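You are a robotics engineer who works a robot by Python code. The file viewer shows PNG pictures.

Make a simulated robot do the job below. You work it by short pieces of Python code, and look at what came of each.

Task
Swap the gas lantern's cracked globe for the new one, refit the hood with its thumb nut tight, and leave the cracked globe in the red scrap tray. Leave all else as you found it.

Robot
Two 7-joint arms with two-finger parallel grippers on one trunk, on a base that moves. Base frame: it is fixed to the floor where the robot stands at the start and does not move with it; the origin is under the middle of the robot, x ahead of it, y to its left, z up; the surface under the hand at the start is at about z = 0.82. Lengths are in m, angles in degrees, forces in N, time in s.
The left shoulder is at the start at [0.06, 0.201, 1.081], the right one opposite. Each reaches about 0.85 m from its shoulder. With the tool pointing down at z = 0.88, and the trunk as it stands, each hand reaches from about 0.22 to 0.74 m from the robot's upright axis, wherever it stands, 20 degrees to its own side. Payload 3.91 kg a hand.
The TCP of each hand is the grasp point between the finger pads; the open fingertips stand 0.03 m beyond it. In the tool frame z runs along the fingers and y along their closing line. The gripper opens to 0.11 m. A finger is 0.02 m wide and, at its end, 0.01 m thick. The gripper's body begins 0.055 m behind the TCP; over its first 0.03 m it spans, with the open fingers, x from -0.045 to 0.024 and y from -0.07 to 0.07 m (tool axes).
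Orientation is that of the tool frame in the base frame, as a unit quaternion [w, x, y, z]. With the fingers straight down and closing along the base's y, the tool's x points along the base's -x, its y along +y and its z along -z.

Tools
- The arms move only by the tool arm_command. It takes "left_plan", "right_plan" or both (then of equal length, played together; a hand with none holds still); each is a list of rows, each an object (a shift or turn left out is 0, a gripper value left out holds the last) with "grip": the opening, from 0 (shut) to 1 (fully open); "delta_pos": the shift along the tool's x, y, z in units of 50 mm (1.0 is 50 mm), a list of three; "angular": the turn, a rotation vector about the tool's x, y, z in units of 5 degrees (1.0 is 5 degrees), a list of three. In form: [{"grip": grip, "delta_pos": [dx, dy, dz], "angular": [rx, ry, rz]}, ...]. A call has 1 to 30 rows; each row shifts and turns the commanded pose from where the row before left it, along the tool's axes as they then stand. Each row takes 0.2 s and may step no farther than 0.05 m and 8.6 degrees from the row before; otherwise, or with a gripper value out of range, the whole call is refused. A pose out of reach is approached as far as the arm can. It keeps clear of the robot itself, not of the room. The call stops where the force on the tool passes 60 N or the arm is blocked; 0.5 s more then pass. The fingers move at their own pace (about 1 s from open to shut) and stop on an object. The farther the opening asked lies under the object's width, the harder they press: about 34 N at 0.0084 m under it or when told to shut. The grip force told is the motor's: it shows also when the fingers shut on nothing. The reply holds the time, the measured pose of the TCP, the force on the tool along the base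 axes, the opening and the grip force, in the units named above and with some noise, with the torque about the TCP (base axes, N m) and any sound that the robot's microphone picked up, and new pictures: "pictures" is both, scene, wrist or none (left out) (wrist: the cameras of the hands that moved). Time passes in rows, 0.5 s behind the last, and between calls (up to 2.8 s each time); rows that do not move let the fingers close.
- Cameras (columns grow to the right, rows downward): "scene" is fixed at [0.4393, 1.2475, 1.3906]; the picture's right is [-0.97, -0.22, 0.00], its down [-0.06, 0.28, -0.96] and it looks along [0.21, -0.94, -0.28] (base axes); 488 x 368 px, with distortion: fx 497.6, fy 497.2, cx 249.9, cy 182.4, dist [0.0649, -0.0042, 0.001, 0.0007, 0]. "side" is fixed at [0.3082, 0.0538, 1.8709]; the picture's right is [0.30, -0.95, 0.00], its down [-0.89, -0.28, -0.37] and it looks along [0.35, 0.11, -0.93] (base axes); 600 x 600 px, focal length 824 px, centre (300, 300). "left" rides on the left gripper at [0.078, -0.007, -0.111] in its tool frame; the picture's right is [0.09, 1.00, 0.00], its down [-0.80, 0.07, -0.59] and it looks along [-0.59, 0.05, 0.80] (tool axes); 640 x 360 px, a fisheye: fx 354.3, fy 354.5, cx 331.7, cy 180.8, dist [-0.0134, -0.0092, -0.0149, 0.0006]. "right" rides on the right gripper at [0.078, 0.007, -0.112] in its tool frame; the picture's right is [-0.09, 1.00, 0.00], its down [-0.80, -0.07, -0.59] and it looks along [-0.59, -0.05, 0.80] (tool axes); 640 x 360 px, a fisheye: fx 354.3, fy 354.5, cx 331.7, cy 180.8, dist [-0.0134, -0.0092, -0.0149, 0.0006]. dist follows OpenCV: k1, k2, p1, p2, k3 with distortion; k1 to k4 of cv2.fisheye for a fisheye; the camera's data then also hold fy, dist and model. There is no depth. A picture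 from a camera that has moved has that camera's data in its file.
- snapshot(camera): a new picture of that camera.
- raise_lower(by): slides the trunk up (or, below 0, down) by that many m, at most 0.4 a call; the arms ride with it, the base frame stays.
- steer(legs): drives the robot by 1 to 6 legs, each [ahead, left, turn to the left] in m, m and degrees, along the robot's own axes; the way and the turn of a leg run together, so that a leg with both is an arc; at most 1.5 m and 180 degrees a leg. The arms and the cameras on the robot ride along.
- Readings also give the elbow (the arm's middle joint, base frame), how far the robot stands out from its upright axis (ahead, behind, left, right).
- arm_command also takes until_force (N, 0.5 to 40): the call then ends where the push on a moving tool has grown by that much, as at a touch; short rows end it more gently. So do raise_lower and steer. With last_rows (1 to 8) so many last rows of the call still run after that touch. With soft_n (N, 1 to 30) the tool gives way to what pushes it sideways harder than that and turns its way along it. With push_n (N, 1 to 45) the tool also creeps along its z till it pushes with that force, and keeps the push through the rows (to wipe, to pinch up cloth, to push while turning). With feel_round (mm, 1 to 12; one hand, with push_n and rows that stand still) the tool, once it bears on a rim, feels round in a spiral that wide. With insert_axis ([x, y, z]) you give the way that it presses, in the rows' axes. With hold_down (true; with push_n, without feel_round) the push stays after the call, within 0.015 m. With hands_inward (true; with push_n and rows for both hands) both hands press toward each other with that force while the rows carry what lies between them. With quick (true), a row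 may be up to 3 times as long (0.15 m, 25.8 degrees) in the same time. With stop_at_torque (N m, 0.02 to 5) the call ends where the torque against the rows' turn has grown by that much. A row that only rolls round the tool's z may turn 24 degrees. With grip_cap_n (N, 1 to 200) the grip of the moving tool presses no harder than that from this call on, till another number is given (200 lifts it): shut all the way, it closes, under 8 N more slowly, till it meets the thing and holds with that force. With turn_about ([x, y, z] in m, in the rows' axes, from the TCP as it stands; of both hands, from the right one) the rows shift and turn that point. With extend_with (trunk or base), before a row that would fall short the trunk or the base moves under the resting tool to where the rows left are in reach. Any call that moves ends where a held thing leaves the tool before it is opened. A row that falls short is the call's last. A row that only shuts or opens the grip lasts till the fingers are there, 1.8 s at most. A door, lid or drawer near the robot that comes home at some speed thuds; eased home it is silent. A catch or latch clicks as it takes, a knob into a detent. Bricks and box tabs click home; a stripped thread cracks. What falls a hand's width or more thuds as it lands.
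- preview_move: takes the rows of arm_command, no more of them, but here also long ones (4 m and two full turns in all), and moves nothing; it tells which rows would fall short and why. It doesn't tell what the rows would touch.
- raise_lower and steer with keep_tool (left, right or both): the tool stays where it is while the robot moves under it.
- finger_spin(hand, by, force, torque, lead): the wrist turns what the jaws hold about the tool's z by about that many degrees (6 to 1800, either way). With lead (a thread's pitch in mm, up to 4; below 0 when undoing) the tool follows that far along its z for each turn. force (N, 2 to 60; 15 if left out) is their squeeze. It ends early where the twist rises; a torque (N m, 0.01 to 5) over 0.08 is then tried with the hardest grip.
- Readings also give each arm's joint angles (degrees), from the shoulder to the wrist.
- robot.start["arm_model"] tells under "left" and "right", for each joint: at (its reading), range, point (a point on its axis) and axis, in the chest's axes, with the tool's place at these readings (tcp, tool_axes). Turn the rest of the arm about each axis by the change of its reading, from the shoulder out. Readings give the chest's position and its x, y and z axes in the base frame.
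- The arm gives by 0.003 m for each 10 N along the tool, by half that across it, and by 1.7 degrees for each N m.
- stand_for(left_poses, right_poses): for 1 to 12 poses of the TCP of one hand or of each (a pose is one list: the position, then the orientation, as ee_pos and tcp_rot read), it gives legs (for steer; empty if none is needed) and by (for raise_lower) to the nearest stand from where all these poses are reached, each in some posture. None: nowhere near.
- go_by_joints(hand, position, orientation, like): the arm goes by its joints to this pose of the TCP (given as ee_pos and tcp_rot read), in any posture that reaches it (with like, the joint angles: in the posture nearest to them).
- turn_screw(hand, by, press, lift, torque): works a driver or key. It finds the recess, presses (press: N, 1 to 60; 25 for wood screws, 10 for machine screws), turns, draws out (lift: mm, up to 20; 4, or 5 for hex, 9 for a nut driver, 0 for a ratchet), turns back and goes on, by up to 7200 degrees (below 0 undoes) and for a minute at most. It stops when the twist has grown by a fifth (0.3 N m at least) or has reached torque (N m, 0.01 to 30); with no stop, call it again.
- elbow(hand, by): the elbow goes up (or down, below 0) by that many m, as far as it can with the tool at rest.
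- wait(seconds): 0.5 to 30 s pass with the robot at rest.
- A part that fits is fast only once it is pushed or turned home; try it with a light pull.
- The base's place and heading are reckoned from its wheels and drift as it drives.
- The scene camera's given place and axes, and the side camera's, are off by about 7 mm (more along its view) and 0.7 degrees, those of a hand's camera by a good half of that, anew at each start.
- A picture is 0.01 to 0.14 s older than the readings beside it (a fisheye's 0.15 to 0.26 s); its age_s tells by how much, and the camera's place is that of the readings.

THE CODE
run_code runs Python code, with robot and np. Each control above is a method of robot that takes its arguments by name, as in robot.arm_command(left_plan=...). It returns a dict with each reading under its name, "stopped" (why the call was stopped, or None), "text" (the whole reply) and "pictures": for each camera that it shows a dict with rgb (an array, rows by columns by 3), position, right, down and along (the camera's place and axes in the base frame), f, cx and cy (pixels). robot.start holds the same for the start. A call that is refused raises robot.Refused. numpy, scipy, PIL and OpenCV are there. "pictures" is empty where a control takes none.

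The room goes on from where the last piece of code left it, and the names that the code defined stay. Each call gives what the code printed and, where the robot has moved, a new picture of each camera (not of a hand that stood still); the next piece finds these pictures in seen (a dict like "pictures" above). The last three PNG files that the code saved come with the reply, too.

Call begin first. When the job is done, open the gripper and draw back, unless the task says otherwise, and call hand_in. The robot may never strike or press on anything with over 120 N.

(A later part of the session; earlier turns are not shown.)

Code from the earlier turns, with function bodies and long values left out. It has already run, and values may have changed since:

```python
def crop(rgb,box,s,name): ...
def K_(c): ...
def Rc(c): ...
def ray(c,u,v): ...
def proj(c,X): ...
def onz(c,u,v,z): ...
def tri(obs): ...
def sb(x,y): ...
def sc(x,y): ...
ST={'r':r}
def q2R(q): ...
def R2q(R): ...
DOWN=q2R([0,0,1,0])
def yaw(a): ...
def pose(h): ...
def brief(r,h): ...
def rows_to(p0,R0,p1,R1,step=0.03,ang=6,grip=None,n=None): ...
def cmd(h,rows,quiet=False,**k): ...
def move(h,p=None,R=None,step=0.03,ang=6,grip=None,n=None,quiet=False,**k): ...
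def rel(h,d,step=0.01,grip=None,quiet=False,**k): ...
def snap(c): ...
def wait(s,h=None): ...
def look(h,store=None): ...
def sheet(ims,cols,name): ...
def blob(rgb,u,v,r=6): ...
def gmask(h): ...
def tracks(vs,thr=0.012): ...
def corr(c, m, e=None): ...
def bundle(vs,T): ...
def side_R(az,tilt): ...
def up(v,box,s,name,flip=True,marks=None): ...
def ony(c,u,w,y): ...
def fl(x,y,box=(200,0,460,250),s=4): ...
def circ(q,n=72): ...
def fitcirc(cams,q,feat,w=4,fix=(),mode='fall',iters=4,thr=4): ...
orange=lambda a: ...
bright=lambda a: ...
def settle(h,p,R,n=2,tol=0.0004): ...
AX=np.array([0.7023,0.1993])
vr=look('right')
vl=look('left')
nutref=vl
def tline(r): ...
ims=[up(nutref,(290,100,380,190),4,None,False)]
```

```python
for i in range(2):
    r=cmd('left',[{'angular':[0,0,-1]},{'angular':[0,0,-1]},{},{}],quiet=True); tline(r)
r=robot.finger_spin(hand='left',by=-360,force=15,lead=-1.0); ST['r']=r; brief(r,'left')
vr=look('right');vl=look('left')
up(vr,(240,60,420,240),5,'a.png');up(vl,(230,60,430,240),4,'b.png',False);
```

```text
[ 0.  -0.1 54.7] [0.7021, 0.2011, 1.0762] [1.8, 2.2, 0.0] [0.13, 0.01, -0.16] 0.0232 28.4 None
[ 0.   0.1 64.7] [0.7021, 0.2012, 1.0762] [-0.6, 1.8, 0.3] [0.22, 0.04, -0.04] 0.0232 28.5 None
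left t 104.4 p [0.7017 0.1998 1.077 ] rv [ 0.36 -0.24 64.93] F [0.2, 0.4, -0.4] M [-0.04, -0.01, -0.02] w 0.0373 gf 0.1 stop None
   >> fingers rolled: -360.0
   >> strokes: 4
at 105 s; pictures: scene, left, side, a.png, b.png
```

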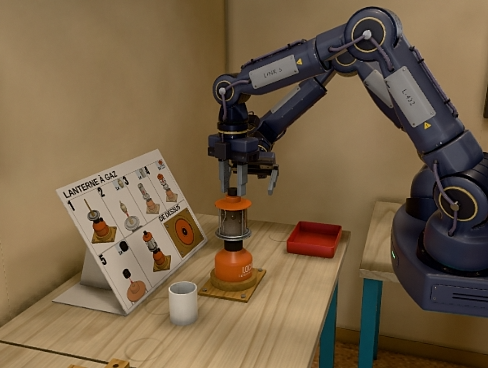

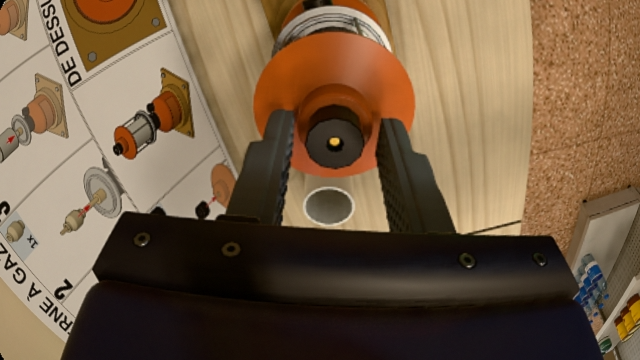

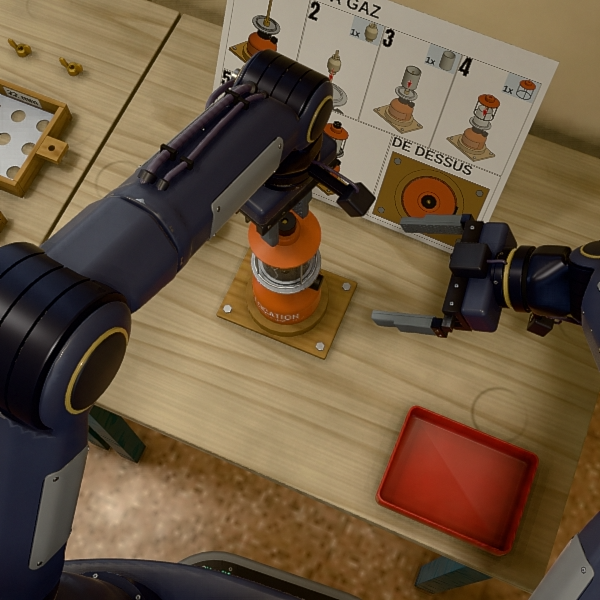

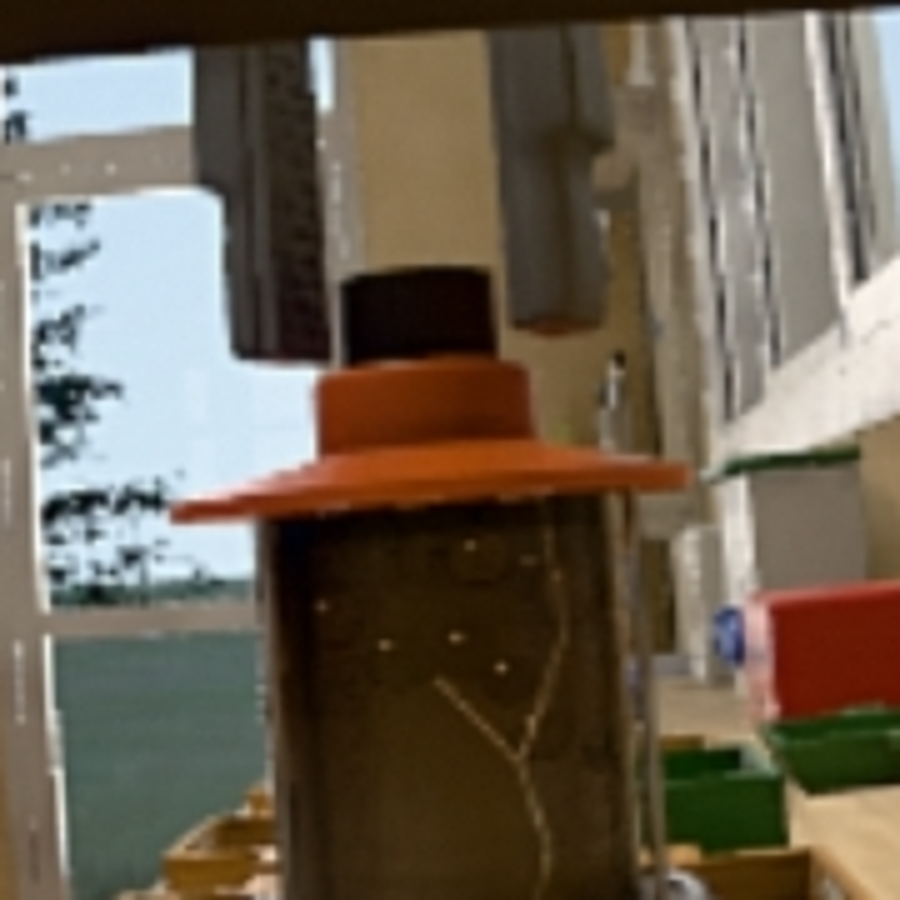

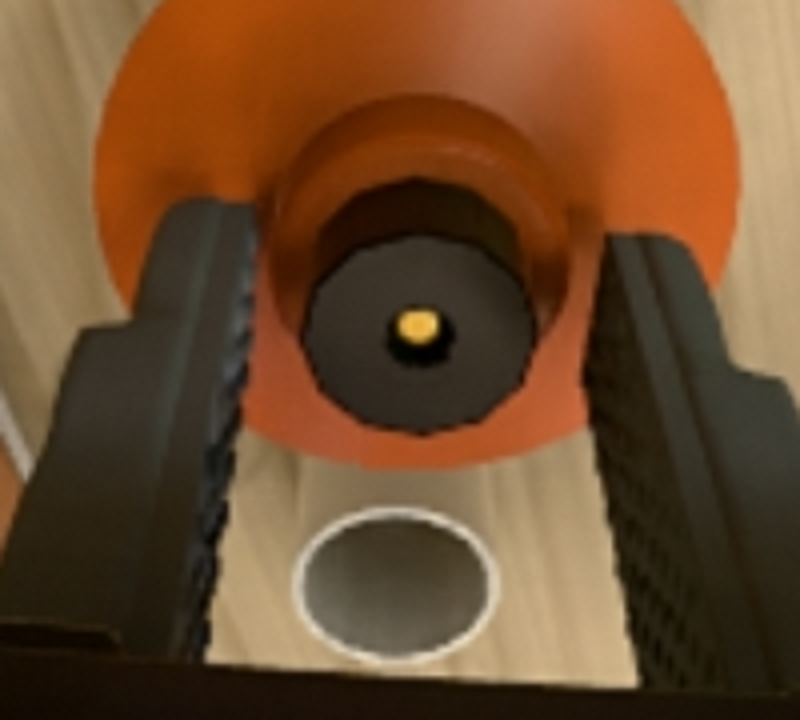

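```python
print(ST['r']['left_elbow'],ST['r']['left_joint angles'])
r=robot.finger_spin(hand='left',by=-1080,force=15,lead=-1.0); ST['r']=r; brief(r,'left')
print(ST['r']['left_elbow'],ST['r']['left_joint angles'])
vr=look('right');vl=look('left')
up(vr,(240,60,420,240),5,'a.png');up(vl,(230,60,430,240),4,'b.png',False);
```

```text
[0.4087, 0.264, 1.3957] [-33.6, 44.1, -28.1, 74.7, -1.0, 69.2, 77.5]
left t 178.5 p [0.7026 0.1997 1.0799] rv [  1.58   0.7  175.86] F [-0.4, -0.4, 0.7] M [0.05, -0.01, -0.03] w 0.0373 gf 0.1 stop None
   >> fingers rolled: -1010.0
   >> strokes: 7
[0.4038, 0.1846, 1.3804] [-46.3, 53.4, -56.0, 73.5, 23.1, 73.5, 172.7]
at 180 s; pictures: scene, left, side, a.png, b.png
```

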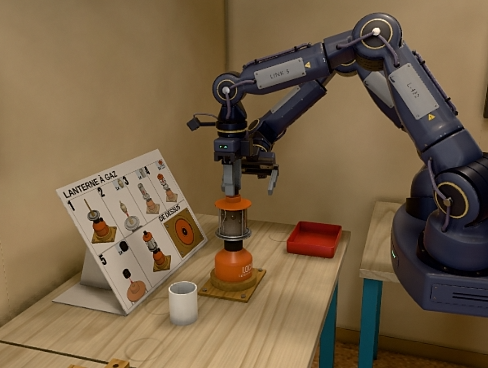

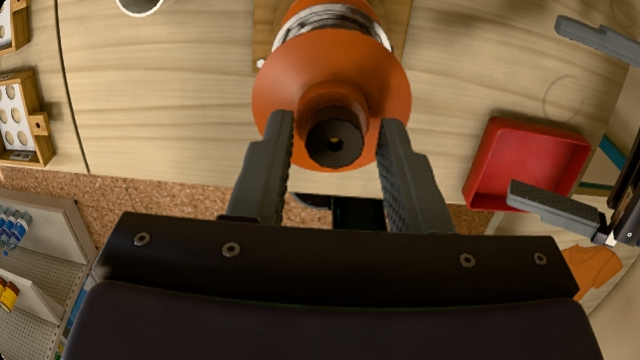

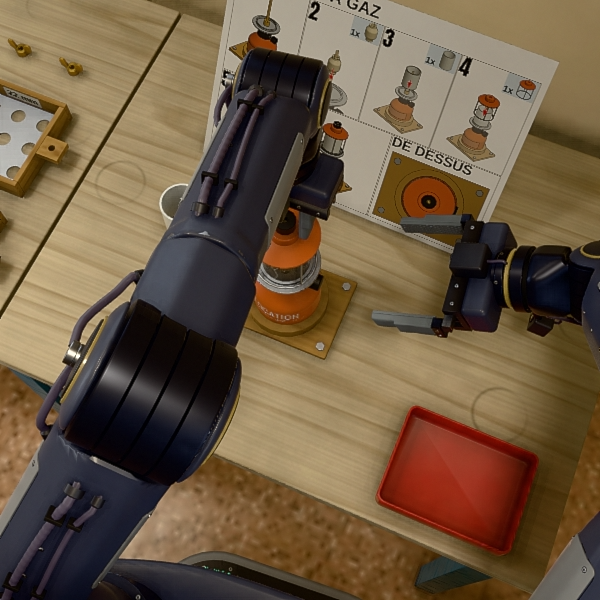

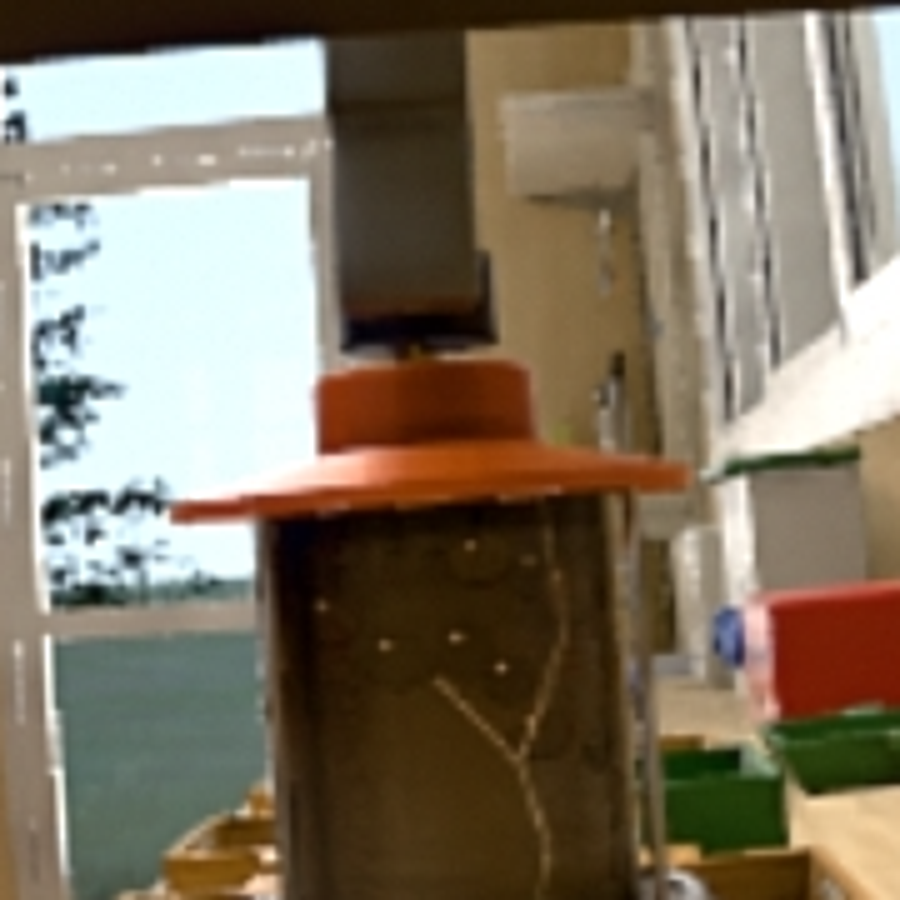

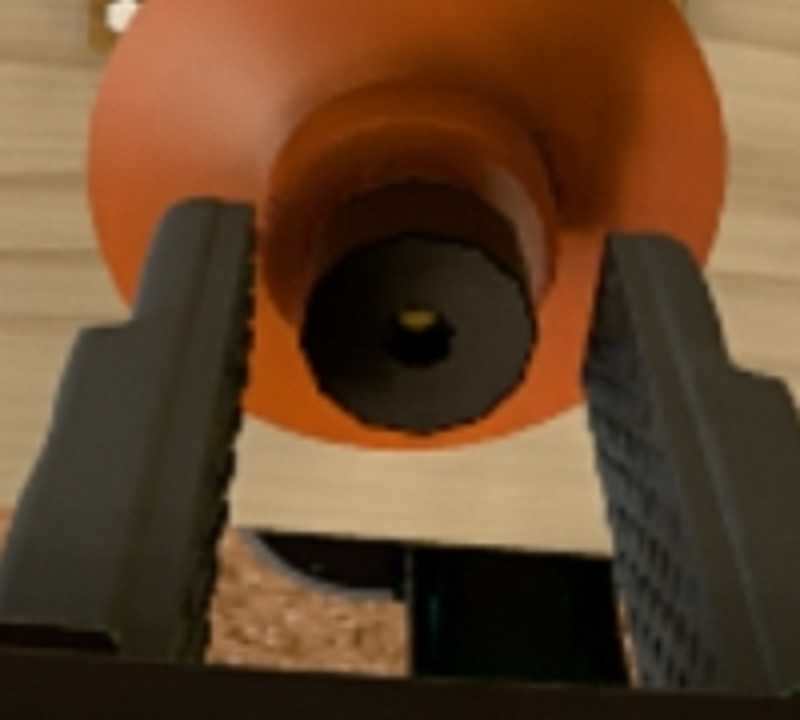

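```python
rel('left',[0,0,0.04],step=0.02)
def rollto(h,a,step=20):
    cur=(pose(h)[1]*DOWN.inv()).as_euler('zyx',degrees=True)[0]
    d=a-cur; n=max(1,int(np.ceil(abs(d)/step)))
    return cmd(h,[{'angular':[0,0,-d/n/5]}]*n,quiet=True)
rollto('left',0); brief(ST['r'],'left'); print(ST['r']['left_joint angles'])
LIKE=[-16,38,10,72,-22,78,35]
r=robot.go_by_joints(hand='left',position=[*AX,1.125],orientation=[0,0,1,0],like=LIKE); ST['r']=r; brief(r,'left')
print(ST['r']['left_elbow'],ST['r']['left_joint angles'])
```

```text
left t 180.5 p [0.7015 0.1986 1.1191] rv [  1.41   0.7  175.87] F [0.6, 0.1, 0.5] M [0.03, 0.04, -0.01] w 0.0373 gf 0.1 stop None
   >> left joints allow a turn about the tool's z of: [360.0, -10.0]
left t 182.7 p [0.7019 0.201  1.119 ] rv [-0.11  1.03 -0.23] F [-0.1, 0.8, -0.6] M [0.01, -0.03, -0.06] w 0.0373 gf 0.1 stop None
   >> left joints allow a turn about the tool's z of: [210.0, -190.0]
[-30.1, 41.2, -20.6, 69.4, -5.9, 77.1, 15.4]
left t 184.5 p [0.7034 0.2    1.1253] rv [ 0.11  0.   -0.23] F [0.9, -0.5, -0.5] M [-0.03, 0.01, -0.02] w 0.0373 gf 0.1 stop None
[0.4305, 0.3479, 1.3815] [-12.2, 39.5, 12.0, 69.5, -26.6, 80.5, 28.5]
at 184 s; pictures: scene, left, side
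```

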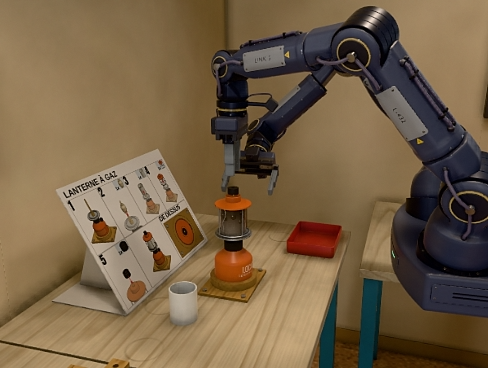

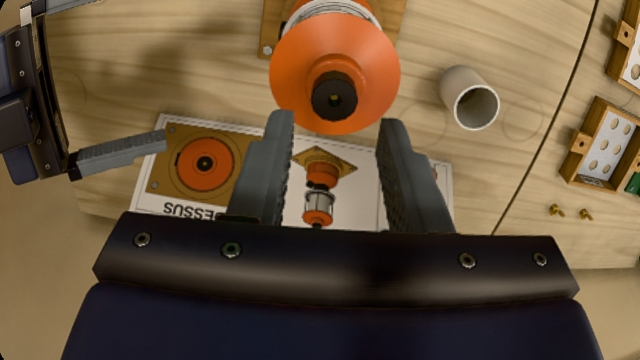

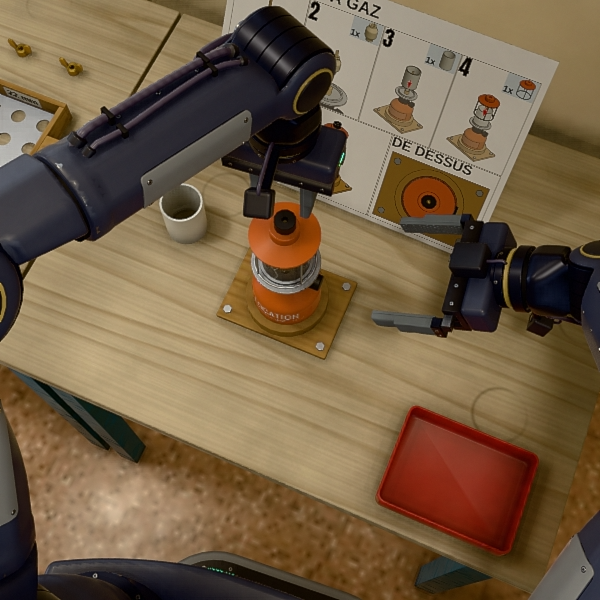

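```python
AX=np.array([0.7022,0.2001])
move('left',[*AX,1.079],DOWN,step=0.008)
wait(0.5,'left')
r=robot.finger_spin(hand='left',by=-900,force=15,lead=-1.0); ST['r']=r; brief(r,'left')
print(ST['r']['left_elbow'],ST['r']['left_joint angles'])
vr=look('right');vl=look('left')
up(vr,(240,60,420,240),5,'a.png');up(vl,(230,60,430,240),4,'b.png',False);
```

```text
left t 186.0 p [0.7017 0.1992 1.0798] rv [0.   0.   0.34] F [0.0, 0.1, 0.8] M [0.01, 0.01, 0.0] w 0.0373 gf 0.1 stop None
   >> left joints allow a turn about the tool's z of: [220.0, -190.0]
left t 186.5 p [0.7017 0.1993 1.0802] rv [0.   0.   0.34] F [0.2, 0.8, -0.3] M [0.03, -0.02, -0.01] w 0.0373 gf 0.2 stop None
left t 195.1 p [0.7022 0.2    1.0852] rv [  0.34  -0.17 170.36] F [-0.2, 0.5, -0.7] M [0.05, 0.01, 0.02] w 0.0237 gf 12.4 stop it has come off its thread and is still held
   >> fingers rolled: -170.0
   >> strokes: 2
   >> stopped: it has come off its thread and is still held
[0.3999, 0.1964, 1.3876] [-45.6, 51.1, -52.5, 73.7, 19.0, 72.5, 169.9]
at 196 s; pictures: scene, left, side, a.png, b.png
```

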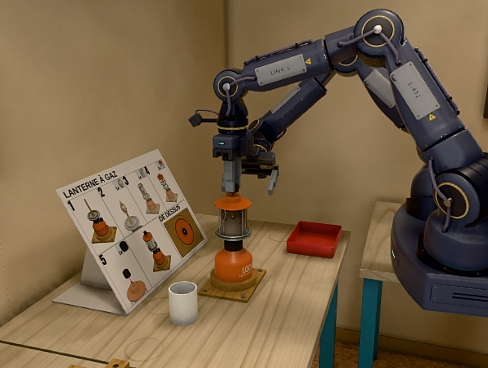

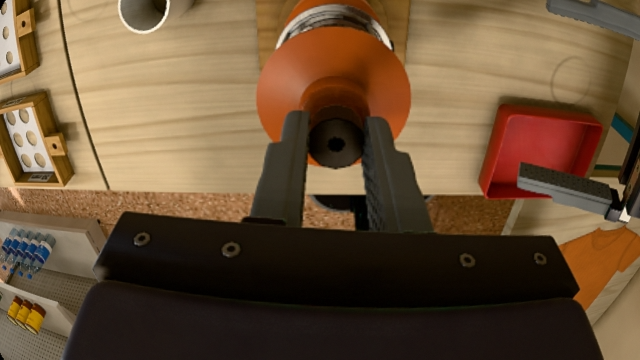

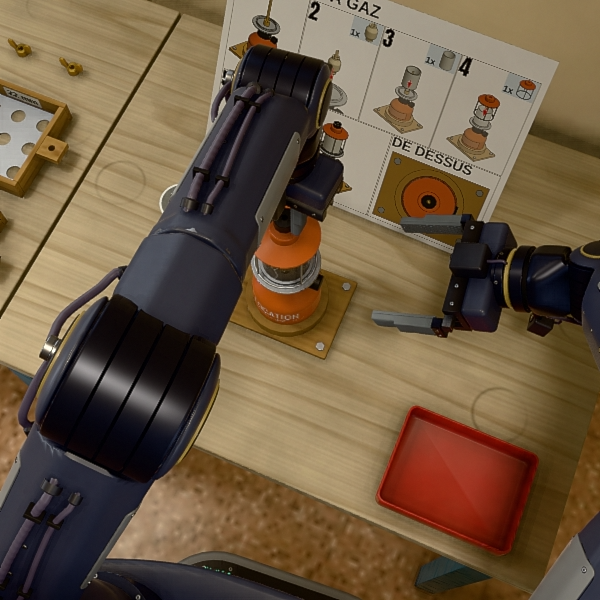

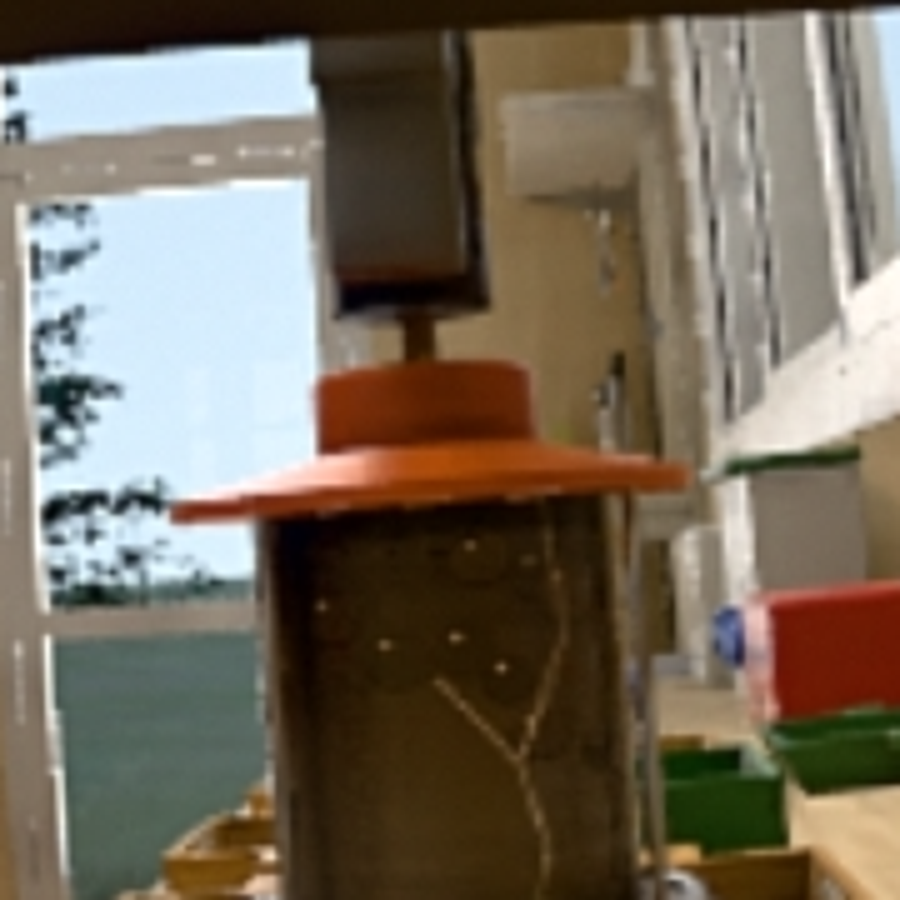

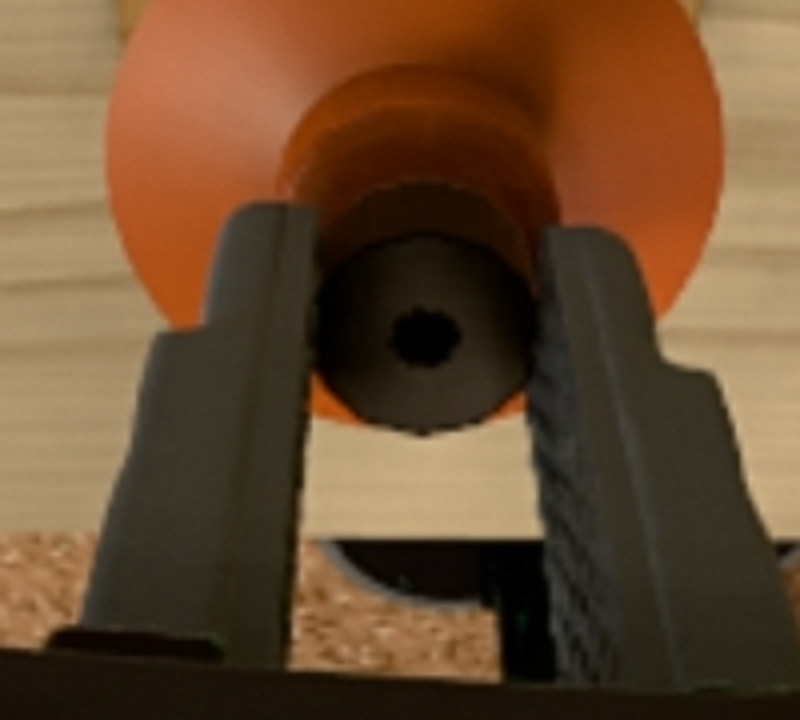

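```python
nutheld=vl
rel('left',[0,0,0.02],step=0.004,until_force=6)
vr=look('right'); a=up(vr,(240,60,420,240),5,'a.png')
rel('left',[0,0,0.015],step=0.005)
rollto('left',0,12); brief(ST['r'],'left'); print(ST['r']['left_joint angles'])
vl=look('left');up(vl,(230,60,430,240),4,'b.png',False);
```

```text
left t 197.7 p [0.7036 0.2012 1.106 ] rv [  0.51  -0.17 170.36] F [0.3, 0.8, -0.3] M [-0.02, -0.04, 0.0] w 0.0233 gf 32.5 stop None
   >> left joints allow a turn about the tool's z of: [360.0, -20.0]
left t 199.1 p [0.7034 0.1999 1.1212] rv [  0.34  -0.17 170.24] F [-0.1, -0.1, 0.5] M [-0.01, 0.0, 0.02] w 0.0232 gf 32.5 stop None
   >> left joints allow a turn about the tool's z of: [360.0, -20.0]
left t 202.6 p [0.703  0.1998 1.1212] rv [0.11 0.23 0.11] F [-0.5, -0.4, 0.1] M [0.01, -0.01, -0.01] w 0.0232 gf 32.1 stop None
   >> left joints allow a turn about the tool's z of: [210.0, -190.0]
[-29.8, 40.7, -19.4, 69.6, -7.2, 76.7, 16.6]
at 203 s; pictures: scene, left, side, a.png, b.png
```

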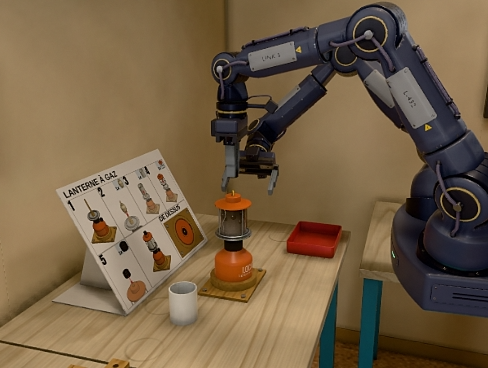

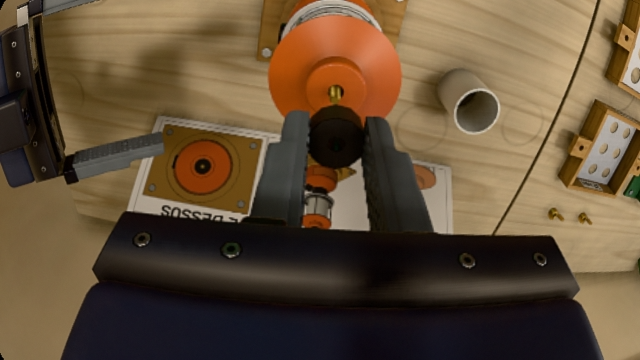

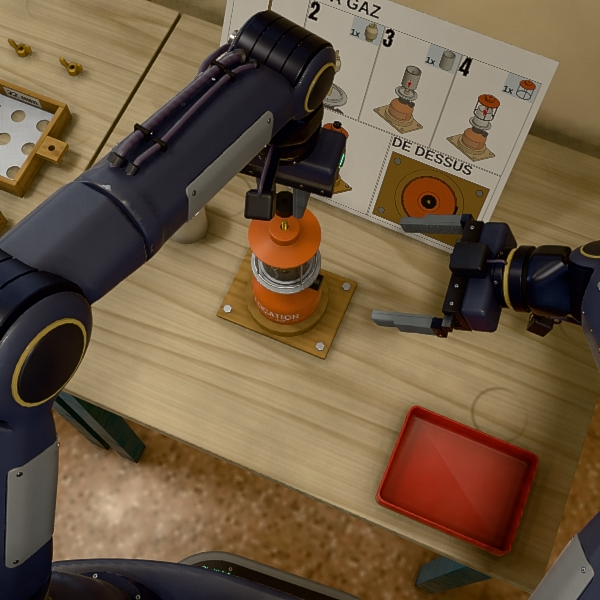

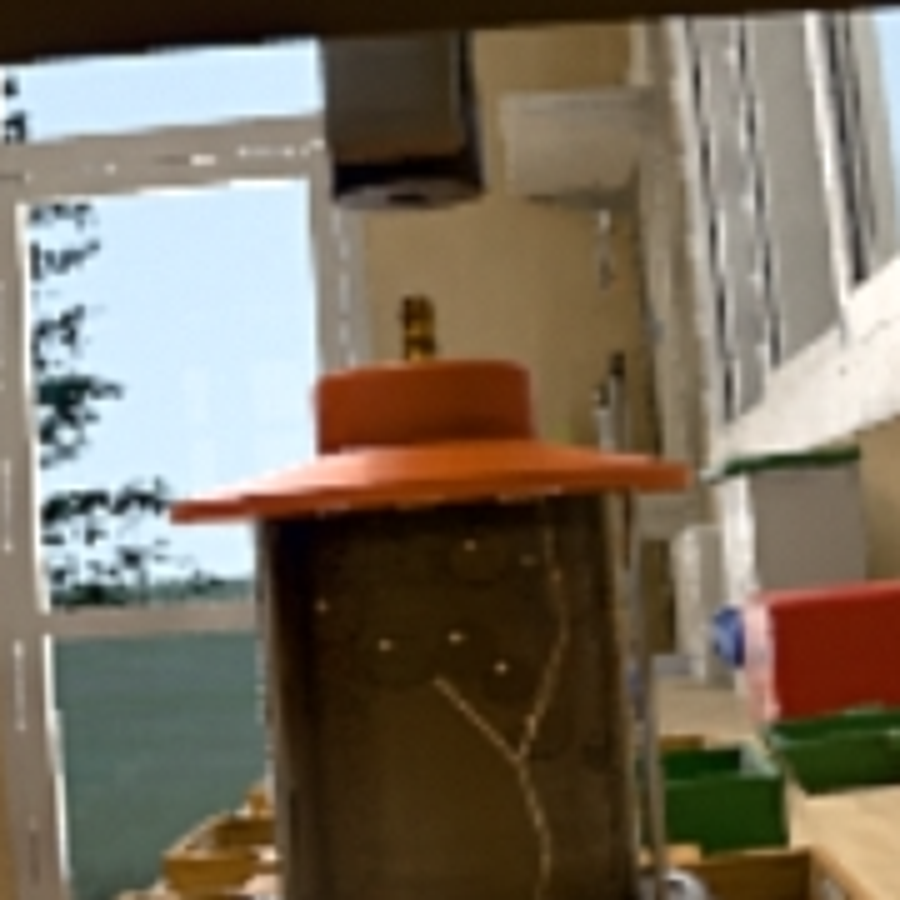

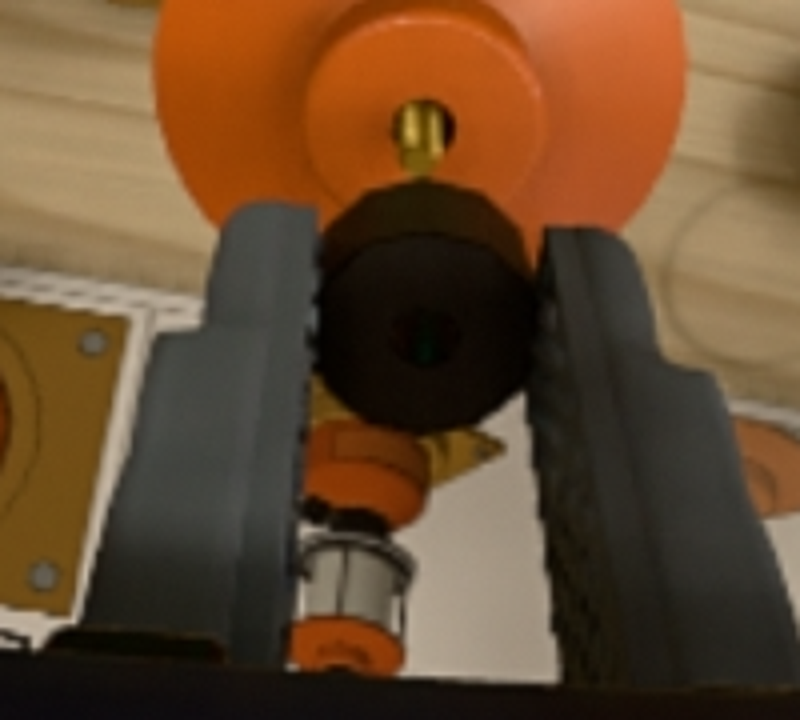

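```python
NP=np.array([0.62,0.46])
move('left',[*NP,1.12],DOWN,step=0.03)
move('left',[*NP,0.875],DOWN,step=0.03)
print(ST['r']['left_elbow'],ST['r']['left_joint angles'])
move('left',[*NP,0.848],DOWN,step=0.002,until_force=3)
wait(0.5,'left')
```

```text
left t 206.0 p [0.6198 0.4596 1.117 ] rv [0. 0. 0.] F [0.1, 0.5, -0.1] M [0.03, -0.01, 0.01] w 0.0232 gf 32.4 stop None
   >> left joints allow a turn about the tool's z of: [170.0, -240.0]
left t 208.3 p [0.6204 0.4612 0.8752] rv [0. 0. 0.] F [-0.4, -1.1, 0.2] M [0.05, -0.02, 0.01] w 0.0232 gf 32.4 stop None
   >> left joints allow a turn about the tool's z of: [190.0, -240.0]
[0.4514, 0.4072, 1.341] [6.3, 44.0, -22.9, 96.9, -5.1, 33.6, -17.8]
left t 211.6 p [0.6205 0.4584 0.8537] rv [ 0.    0.   -0.11] F [-0.7, 0.2, 0.2] M [0.01, -0.02, -0.01] w 0.0232 gf 32.5 stop stopped in row 14 (left hand): the force on the tool changed by as much as was asked; the commanded pose now lies on the row's line, as far along as the tool got
   >> left joints allow a turn about the tool's z of: [190.0, -240.0]
   >> stopped in row 14 (left hand): the force on the tool changed by as much as was asked; the commanded pose now lies on the row's line, as far along as the tool got
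left t 212.1 p [0.6205 0.4584 0.8538] rv [ 0.    0.   -0.11] F [-0.2, -0.4, 0.3] M [0.03, 0.02, -0.01] w 0.0232 gf 32.2 stop None
at 212 s; pictures: scene, left, side
```

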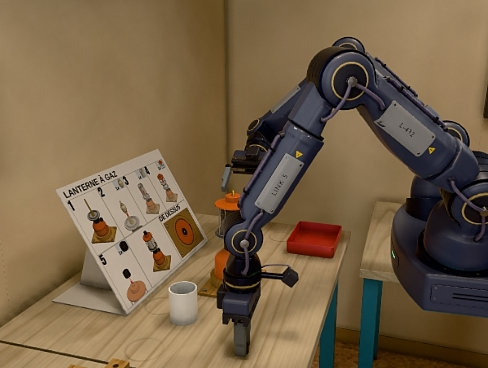

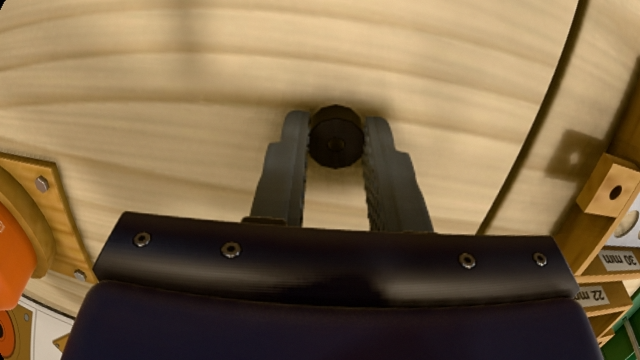

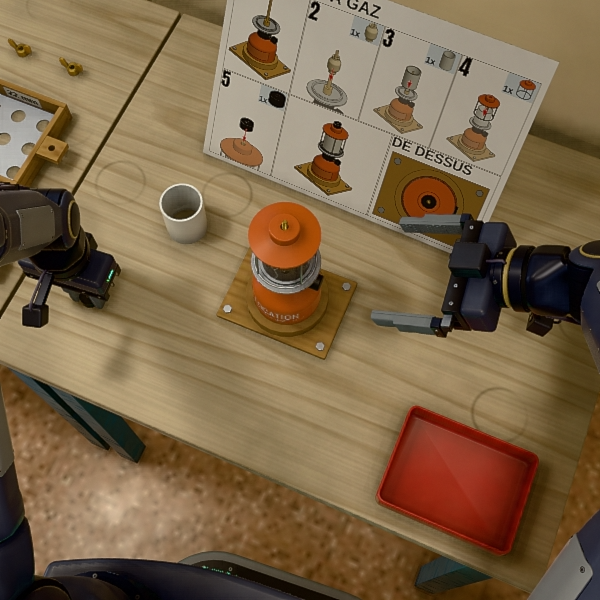

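```python
NUTP=pose('left')[0].copy()
cmd('left',[{'grip':0.48}])
rel('left',[0,0,0.05],step=0.02)
v=look('left'); up(v,(230,0,430,200),3,'c.png',False)
move('left',[*NP,1.13],DOWN,step=0.04)
move('left',[*AX,1.13],DOWN,step=0.03)
print(ST['r']['left_elbow'],ST['r']['left_joint angles'])
move('left',[*AX,1.085],DOWN,step=0.01)
move('left',[*AX,1.063],DOWN,step=0.004,until_force=5)
vr=look('right');vl=look('left');brief(ST['r'],'left')
up(vr,(240,60,420,240),5,'a.png');up(vl,(230,60,430,240),4,'b.png',False);
```

```text
left t 213.1 p [0.6205 0.4586 0.854 ] rv [0. 0. 0.] F [0.1, 0.0, -0.5] M [-0.03, -0.01, -0.02] w 0.0525 gf 0.2 stop None
   >> left joints allow a turn about the tool's z of: [190.0, -240.0]
left t 214.2 p [0.6229 0.4575 0.9028] rv [0. 0. 0.] F [0.2, -0.5, 0.0] M [-0.03, 0.0, 0.01] w 0.0525 gf 0.0 stop None
   >> left joints allow a turn about the tool's z of: [190.0, -240.0]
left t 216.3 p [0.615  0.462  1.1337] rv [ 0.   -0.11  0.  ] F [-0.1, -0.7, -1.4] M [-0.02, -0.01, 0.03] w 0.0525 gf 0.1 stop None
   >> left joints allow a turn about the tool's z of: [170.0, -240.0]
left t 219.3 p [0.7041 0.2    1.1277] rv [ 0.   -0.11  0.  ] F [-0.2, -0.6, 0.8] M [0.0, 0.02, -0.03] w 0.0525 gf 0.1 stop None
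   >> left joints allow a turn about the tool's z of: [210.0, -190.0]
[0.4098, 0.2883, 1.3996] [-29.2, 40.2, -18.2, 68.9, -8.0, 77.4, 16.9]
left t 220.8 p [0.7013 0.1998 1.0838] rv [ 0.   -0.11  0.  ] F [-0.3, 1.0, 0.1] M [0.02, 0.02, -0.01] w 0.0525 gf 0.1 stop None
   >> left joints allow a turn about the tool's z of: [210.0, -190.0]
left t 222.3 p [0.7015 0.1998 1.064 ] rv [ 0.   -0.11  0.  ] F [-1.3, 0.1, -0.7] M [0.01, -0.01, 0.0] w 0.0525 gf 0.1 stop None
   >> left joints allow a turn about the tool's z of: [210.0, -190.0]
left t 223.3 p [0.7015 0.1998 1.0643] rv [ 0.   -0.11  0.  ] F [-0.7, 0.2, 0.2] M [0.02, -0.01, 0.02] w 0.0525 gf 0.0 stop None
at 223 s; pictures: scene, left, side, c.png, a.png, b.png
```

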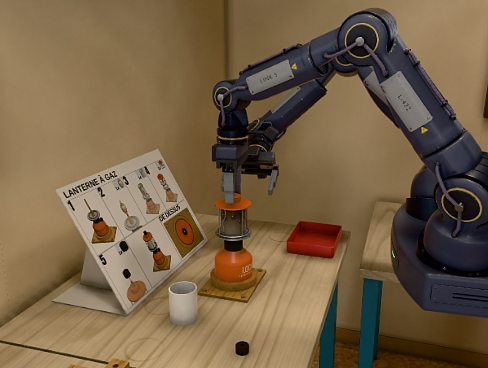

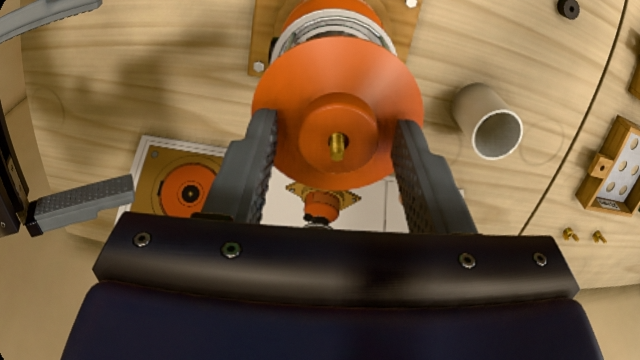

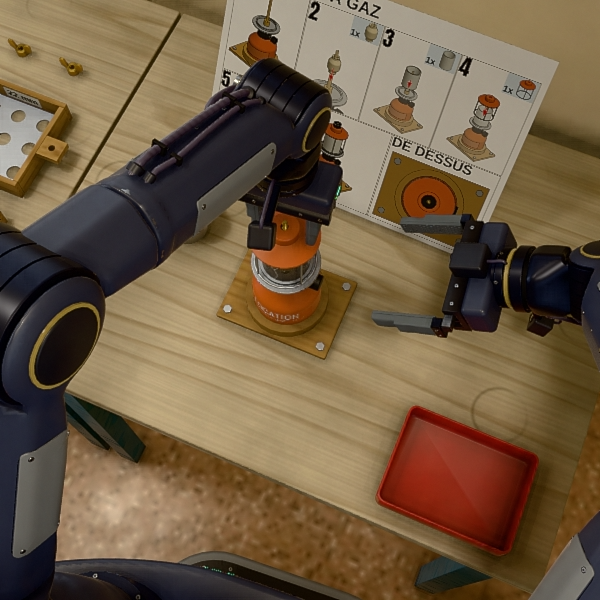

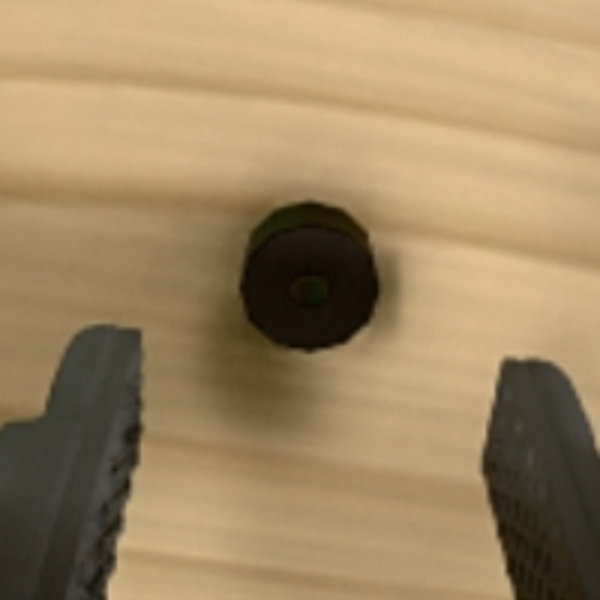

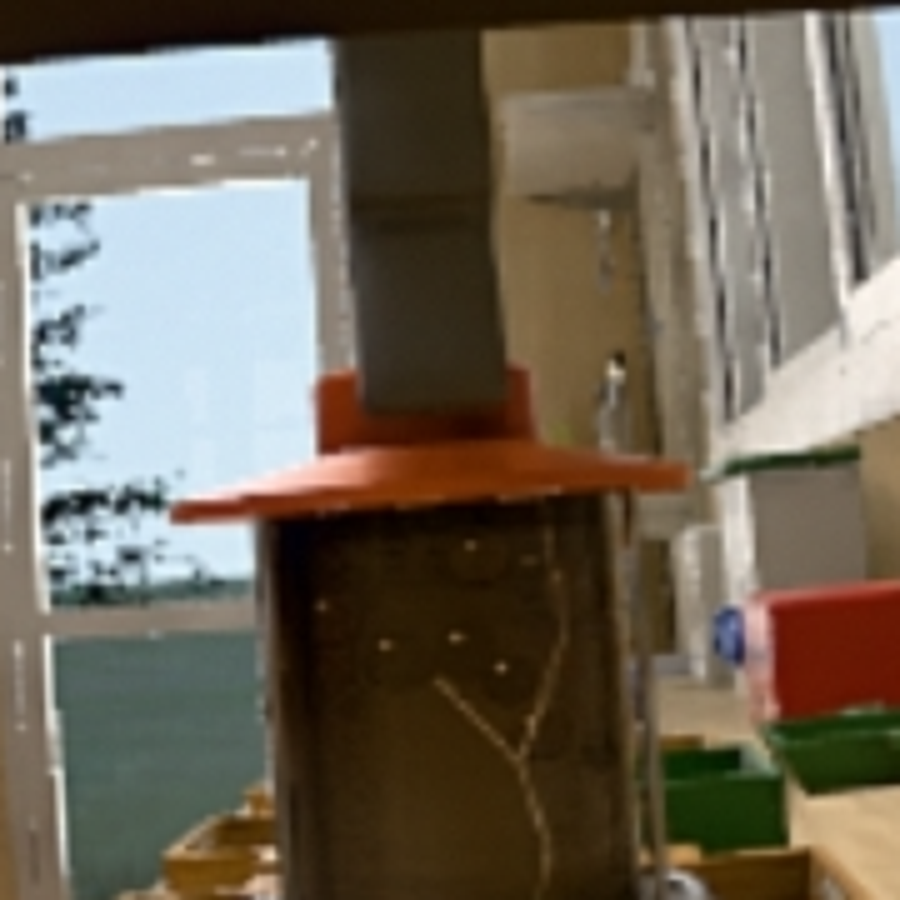

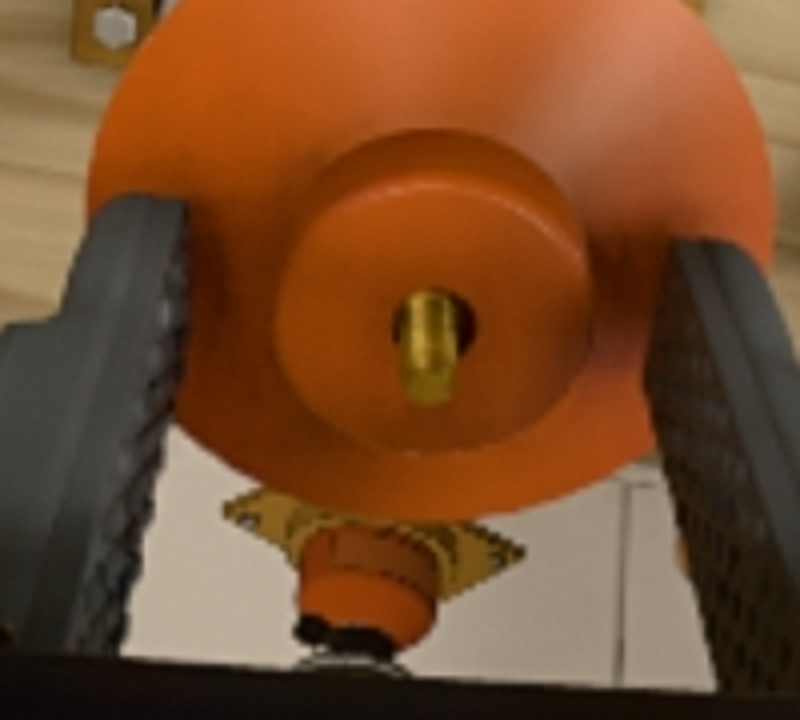

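```python
rel('left',[0.0004,0.0002,-0.002],until_force=4)
cmd('left',[{'grip':0.0}],grip_cap_n=25)
wait(0.5,'left'); HOODZ=pose('left')[0].copy()
hoodref=look('left')
rel('left',[0,0,0.025],step=0.002,until_force=8)
vr=look('right');vl=look('left');brief(ST['r'],'left')
up(vr,(220,0,440,240),4,'a.png');up(vl,(230,20,430,240),4,'b.png',False);
```

```text
left t 223.9 p [0.7041 0.2009 1.0611] rv [ 0.   -0.11  0.  ] F [0.3, 0.1, -0.4] M [0.03, -0.02, -0.01] w 0.0525 gf 0.1 stop None
   >> left joints allow a turn about the tool's z of: [210.0, -190.0]
left t 226.1 p [0.7026 0.2002 1.0615] rv [0.11 0.23 0.  ] F [-0.3, -0.2, -0.2] M [0.05, 0.01, 0.02] w 0.0353 gf 19.0 stop None
   >> left joints allow a turn about the tool's z of: [210.0, -190.0]
left t 226.6 p [0.7027 0.2002 1.0615] rv [0.11 0.23 0.  ] F [-0.7, -0.1, 0.1] M [0.0, -0.03, 0.02] w 0.0353 gf 19.8 stop None
left t 230.1 p [0.7021 0.2004 1.0855] rv [0.11 0.23 0.  ] F [0.6, 0.2, -1.4] M [-0.01, 0.0, 0.01] w 0.0353 gf 19.8 stop None
   >> left joints allow a turn about the tool's z of: [210.0, -190.0]
left t 231.1 p [0.7022 0.2004 1.0854] rv [0.11 0.23 0.  ] F [-0.1, 0.2, -0.9] M [0.02, 0.01, -0.02] w 0.0353 gf 19.5 stop None
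at 231 s; pictures: scene, left, side, a.png, b.png
```

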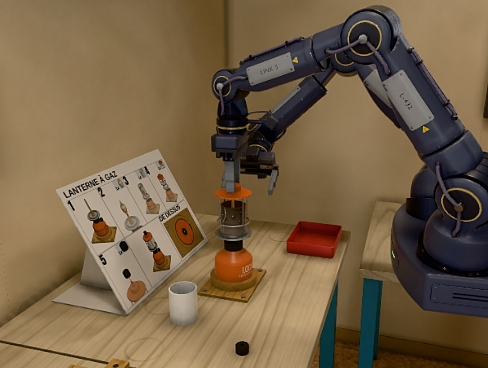

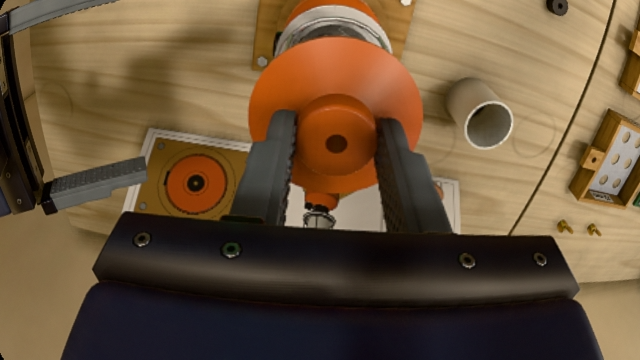

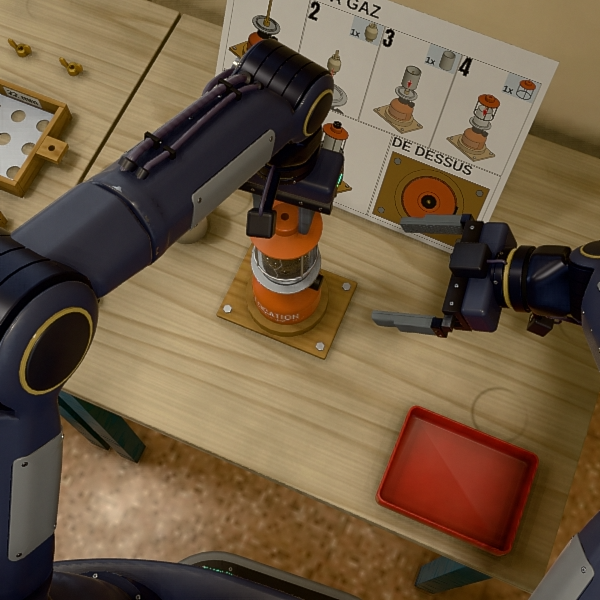

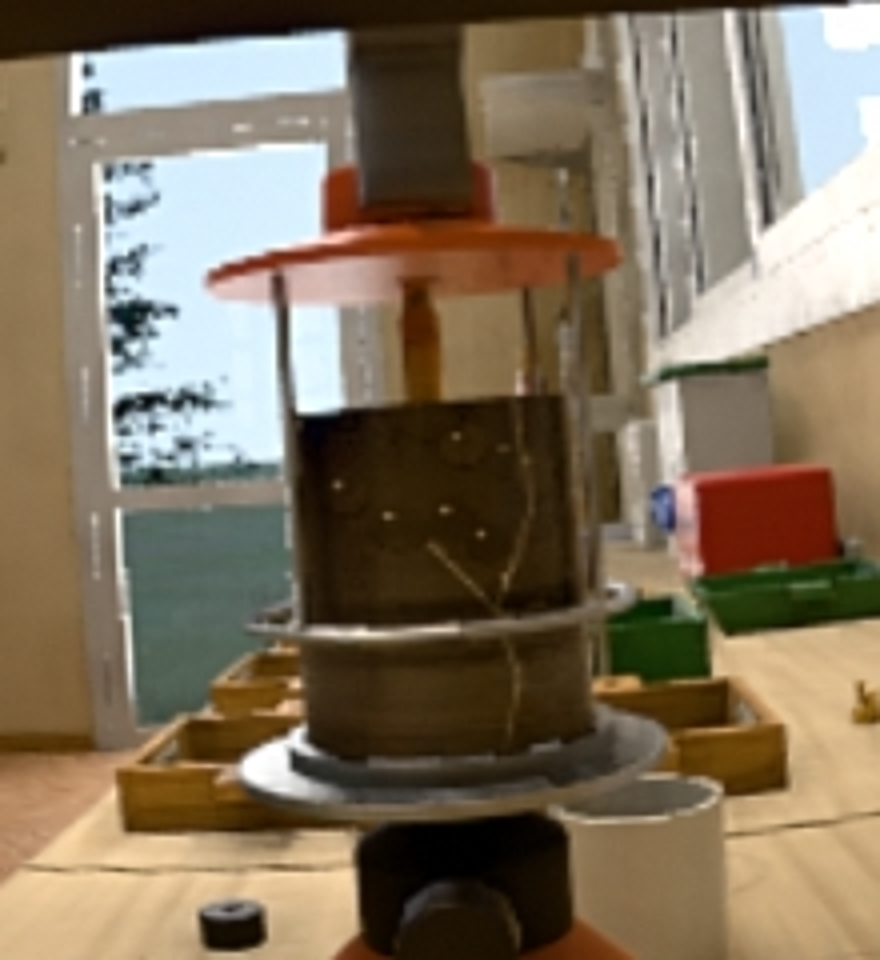

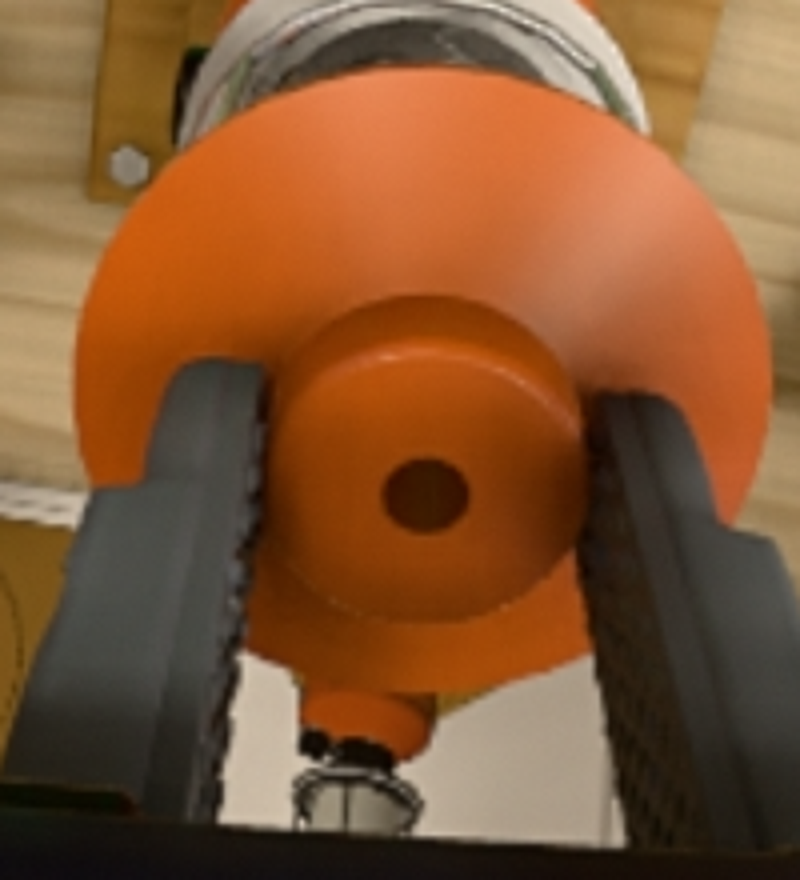

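```python
hood25=(vr,vl)
print(robot.preview_move(left_plan=[{'delta_pos':[0,0,-0.11/0.05]}])['text'])
rel('left',[0,0,0.055],step=0.004,until_force=5)
vr=look('right');a=up(vr,(220,0,440,240),3,None)
rel('left',[0,0,0.055],step=0.004,until_force=5)
vr=look('right');vl=look('left');brief(ST['r'],'left')
sheet([a,up(vr,(220,0,440,240),3,None)],2,'a.png')
```

```text
every row is in reach
left t 234.4 p [0.7027 0.2002 1.1411] rv [0.11 0.23 0.  ] F [-0.3, -0.2, -0.3] M [0.05, -0.01, 0.0] w 0.0353 gf 19.9 stop None
   >> left joints allow a turn about the tool's z of: [210.0, -190.0]
left t 238.1 p [0.704  0.1991 1.1966] rv [0.   0.23 0.  ] F [-0.1, 0.2, 0.1] M [0.02, 0.02, -0.01] w 0.0353 gf 19.8 stop None
   >> left joints allow a turn about the tool's z of: [200.0, -180.0]
left t 239.2 p [0.704  0.1992 1.1963] rv [0.11 0.23 0.  ] F [0.0, -0.8, -0.8] M [-0.02, 0.02, 0.01] w 0.0353 gf 19.2 stop None
at 239 s; pictures: scene, left, side, a.png
```

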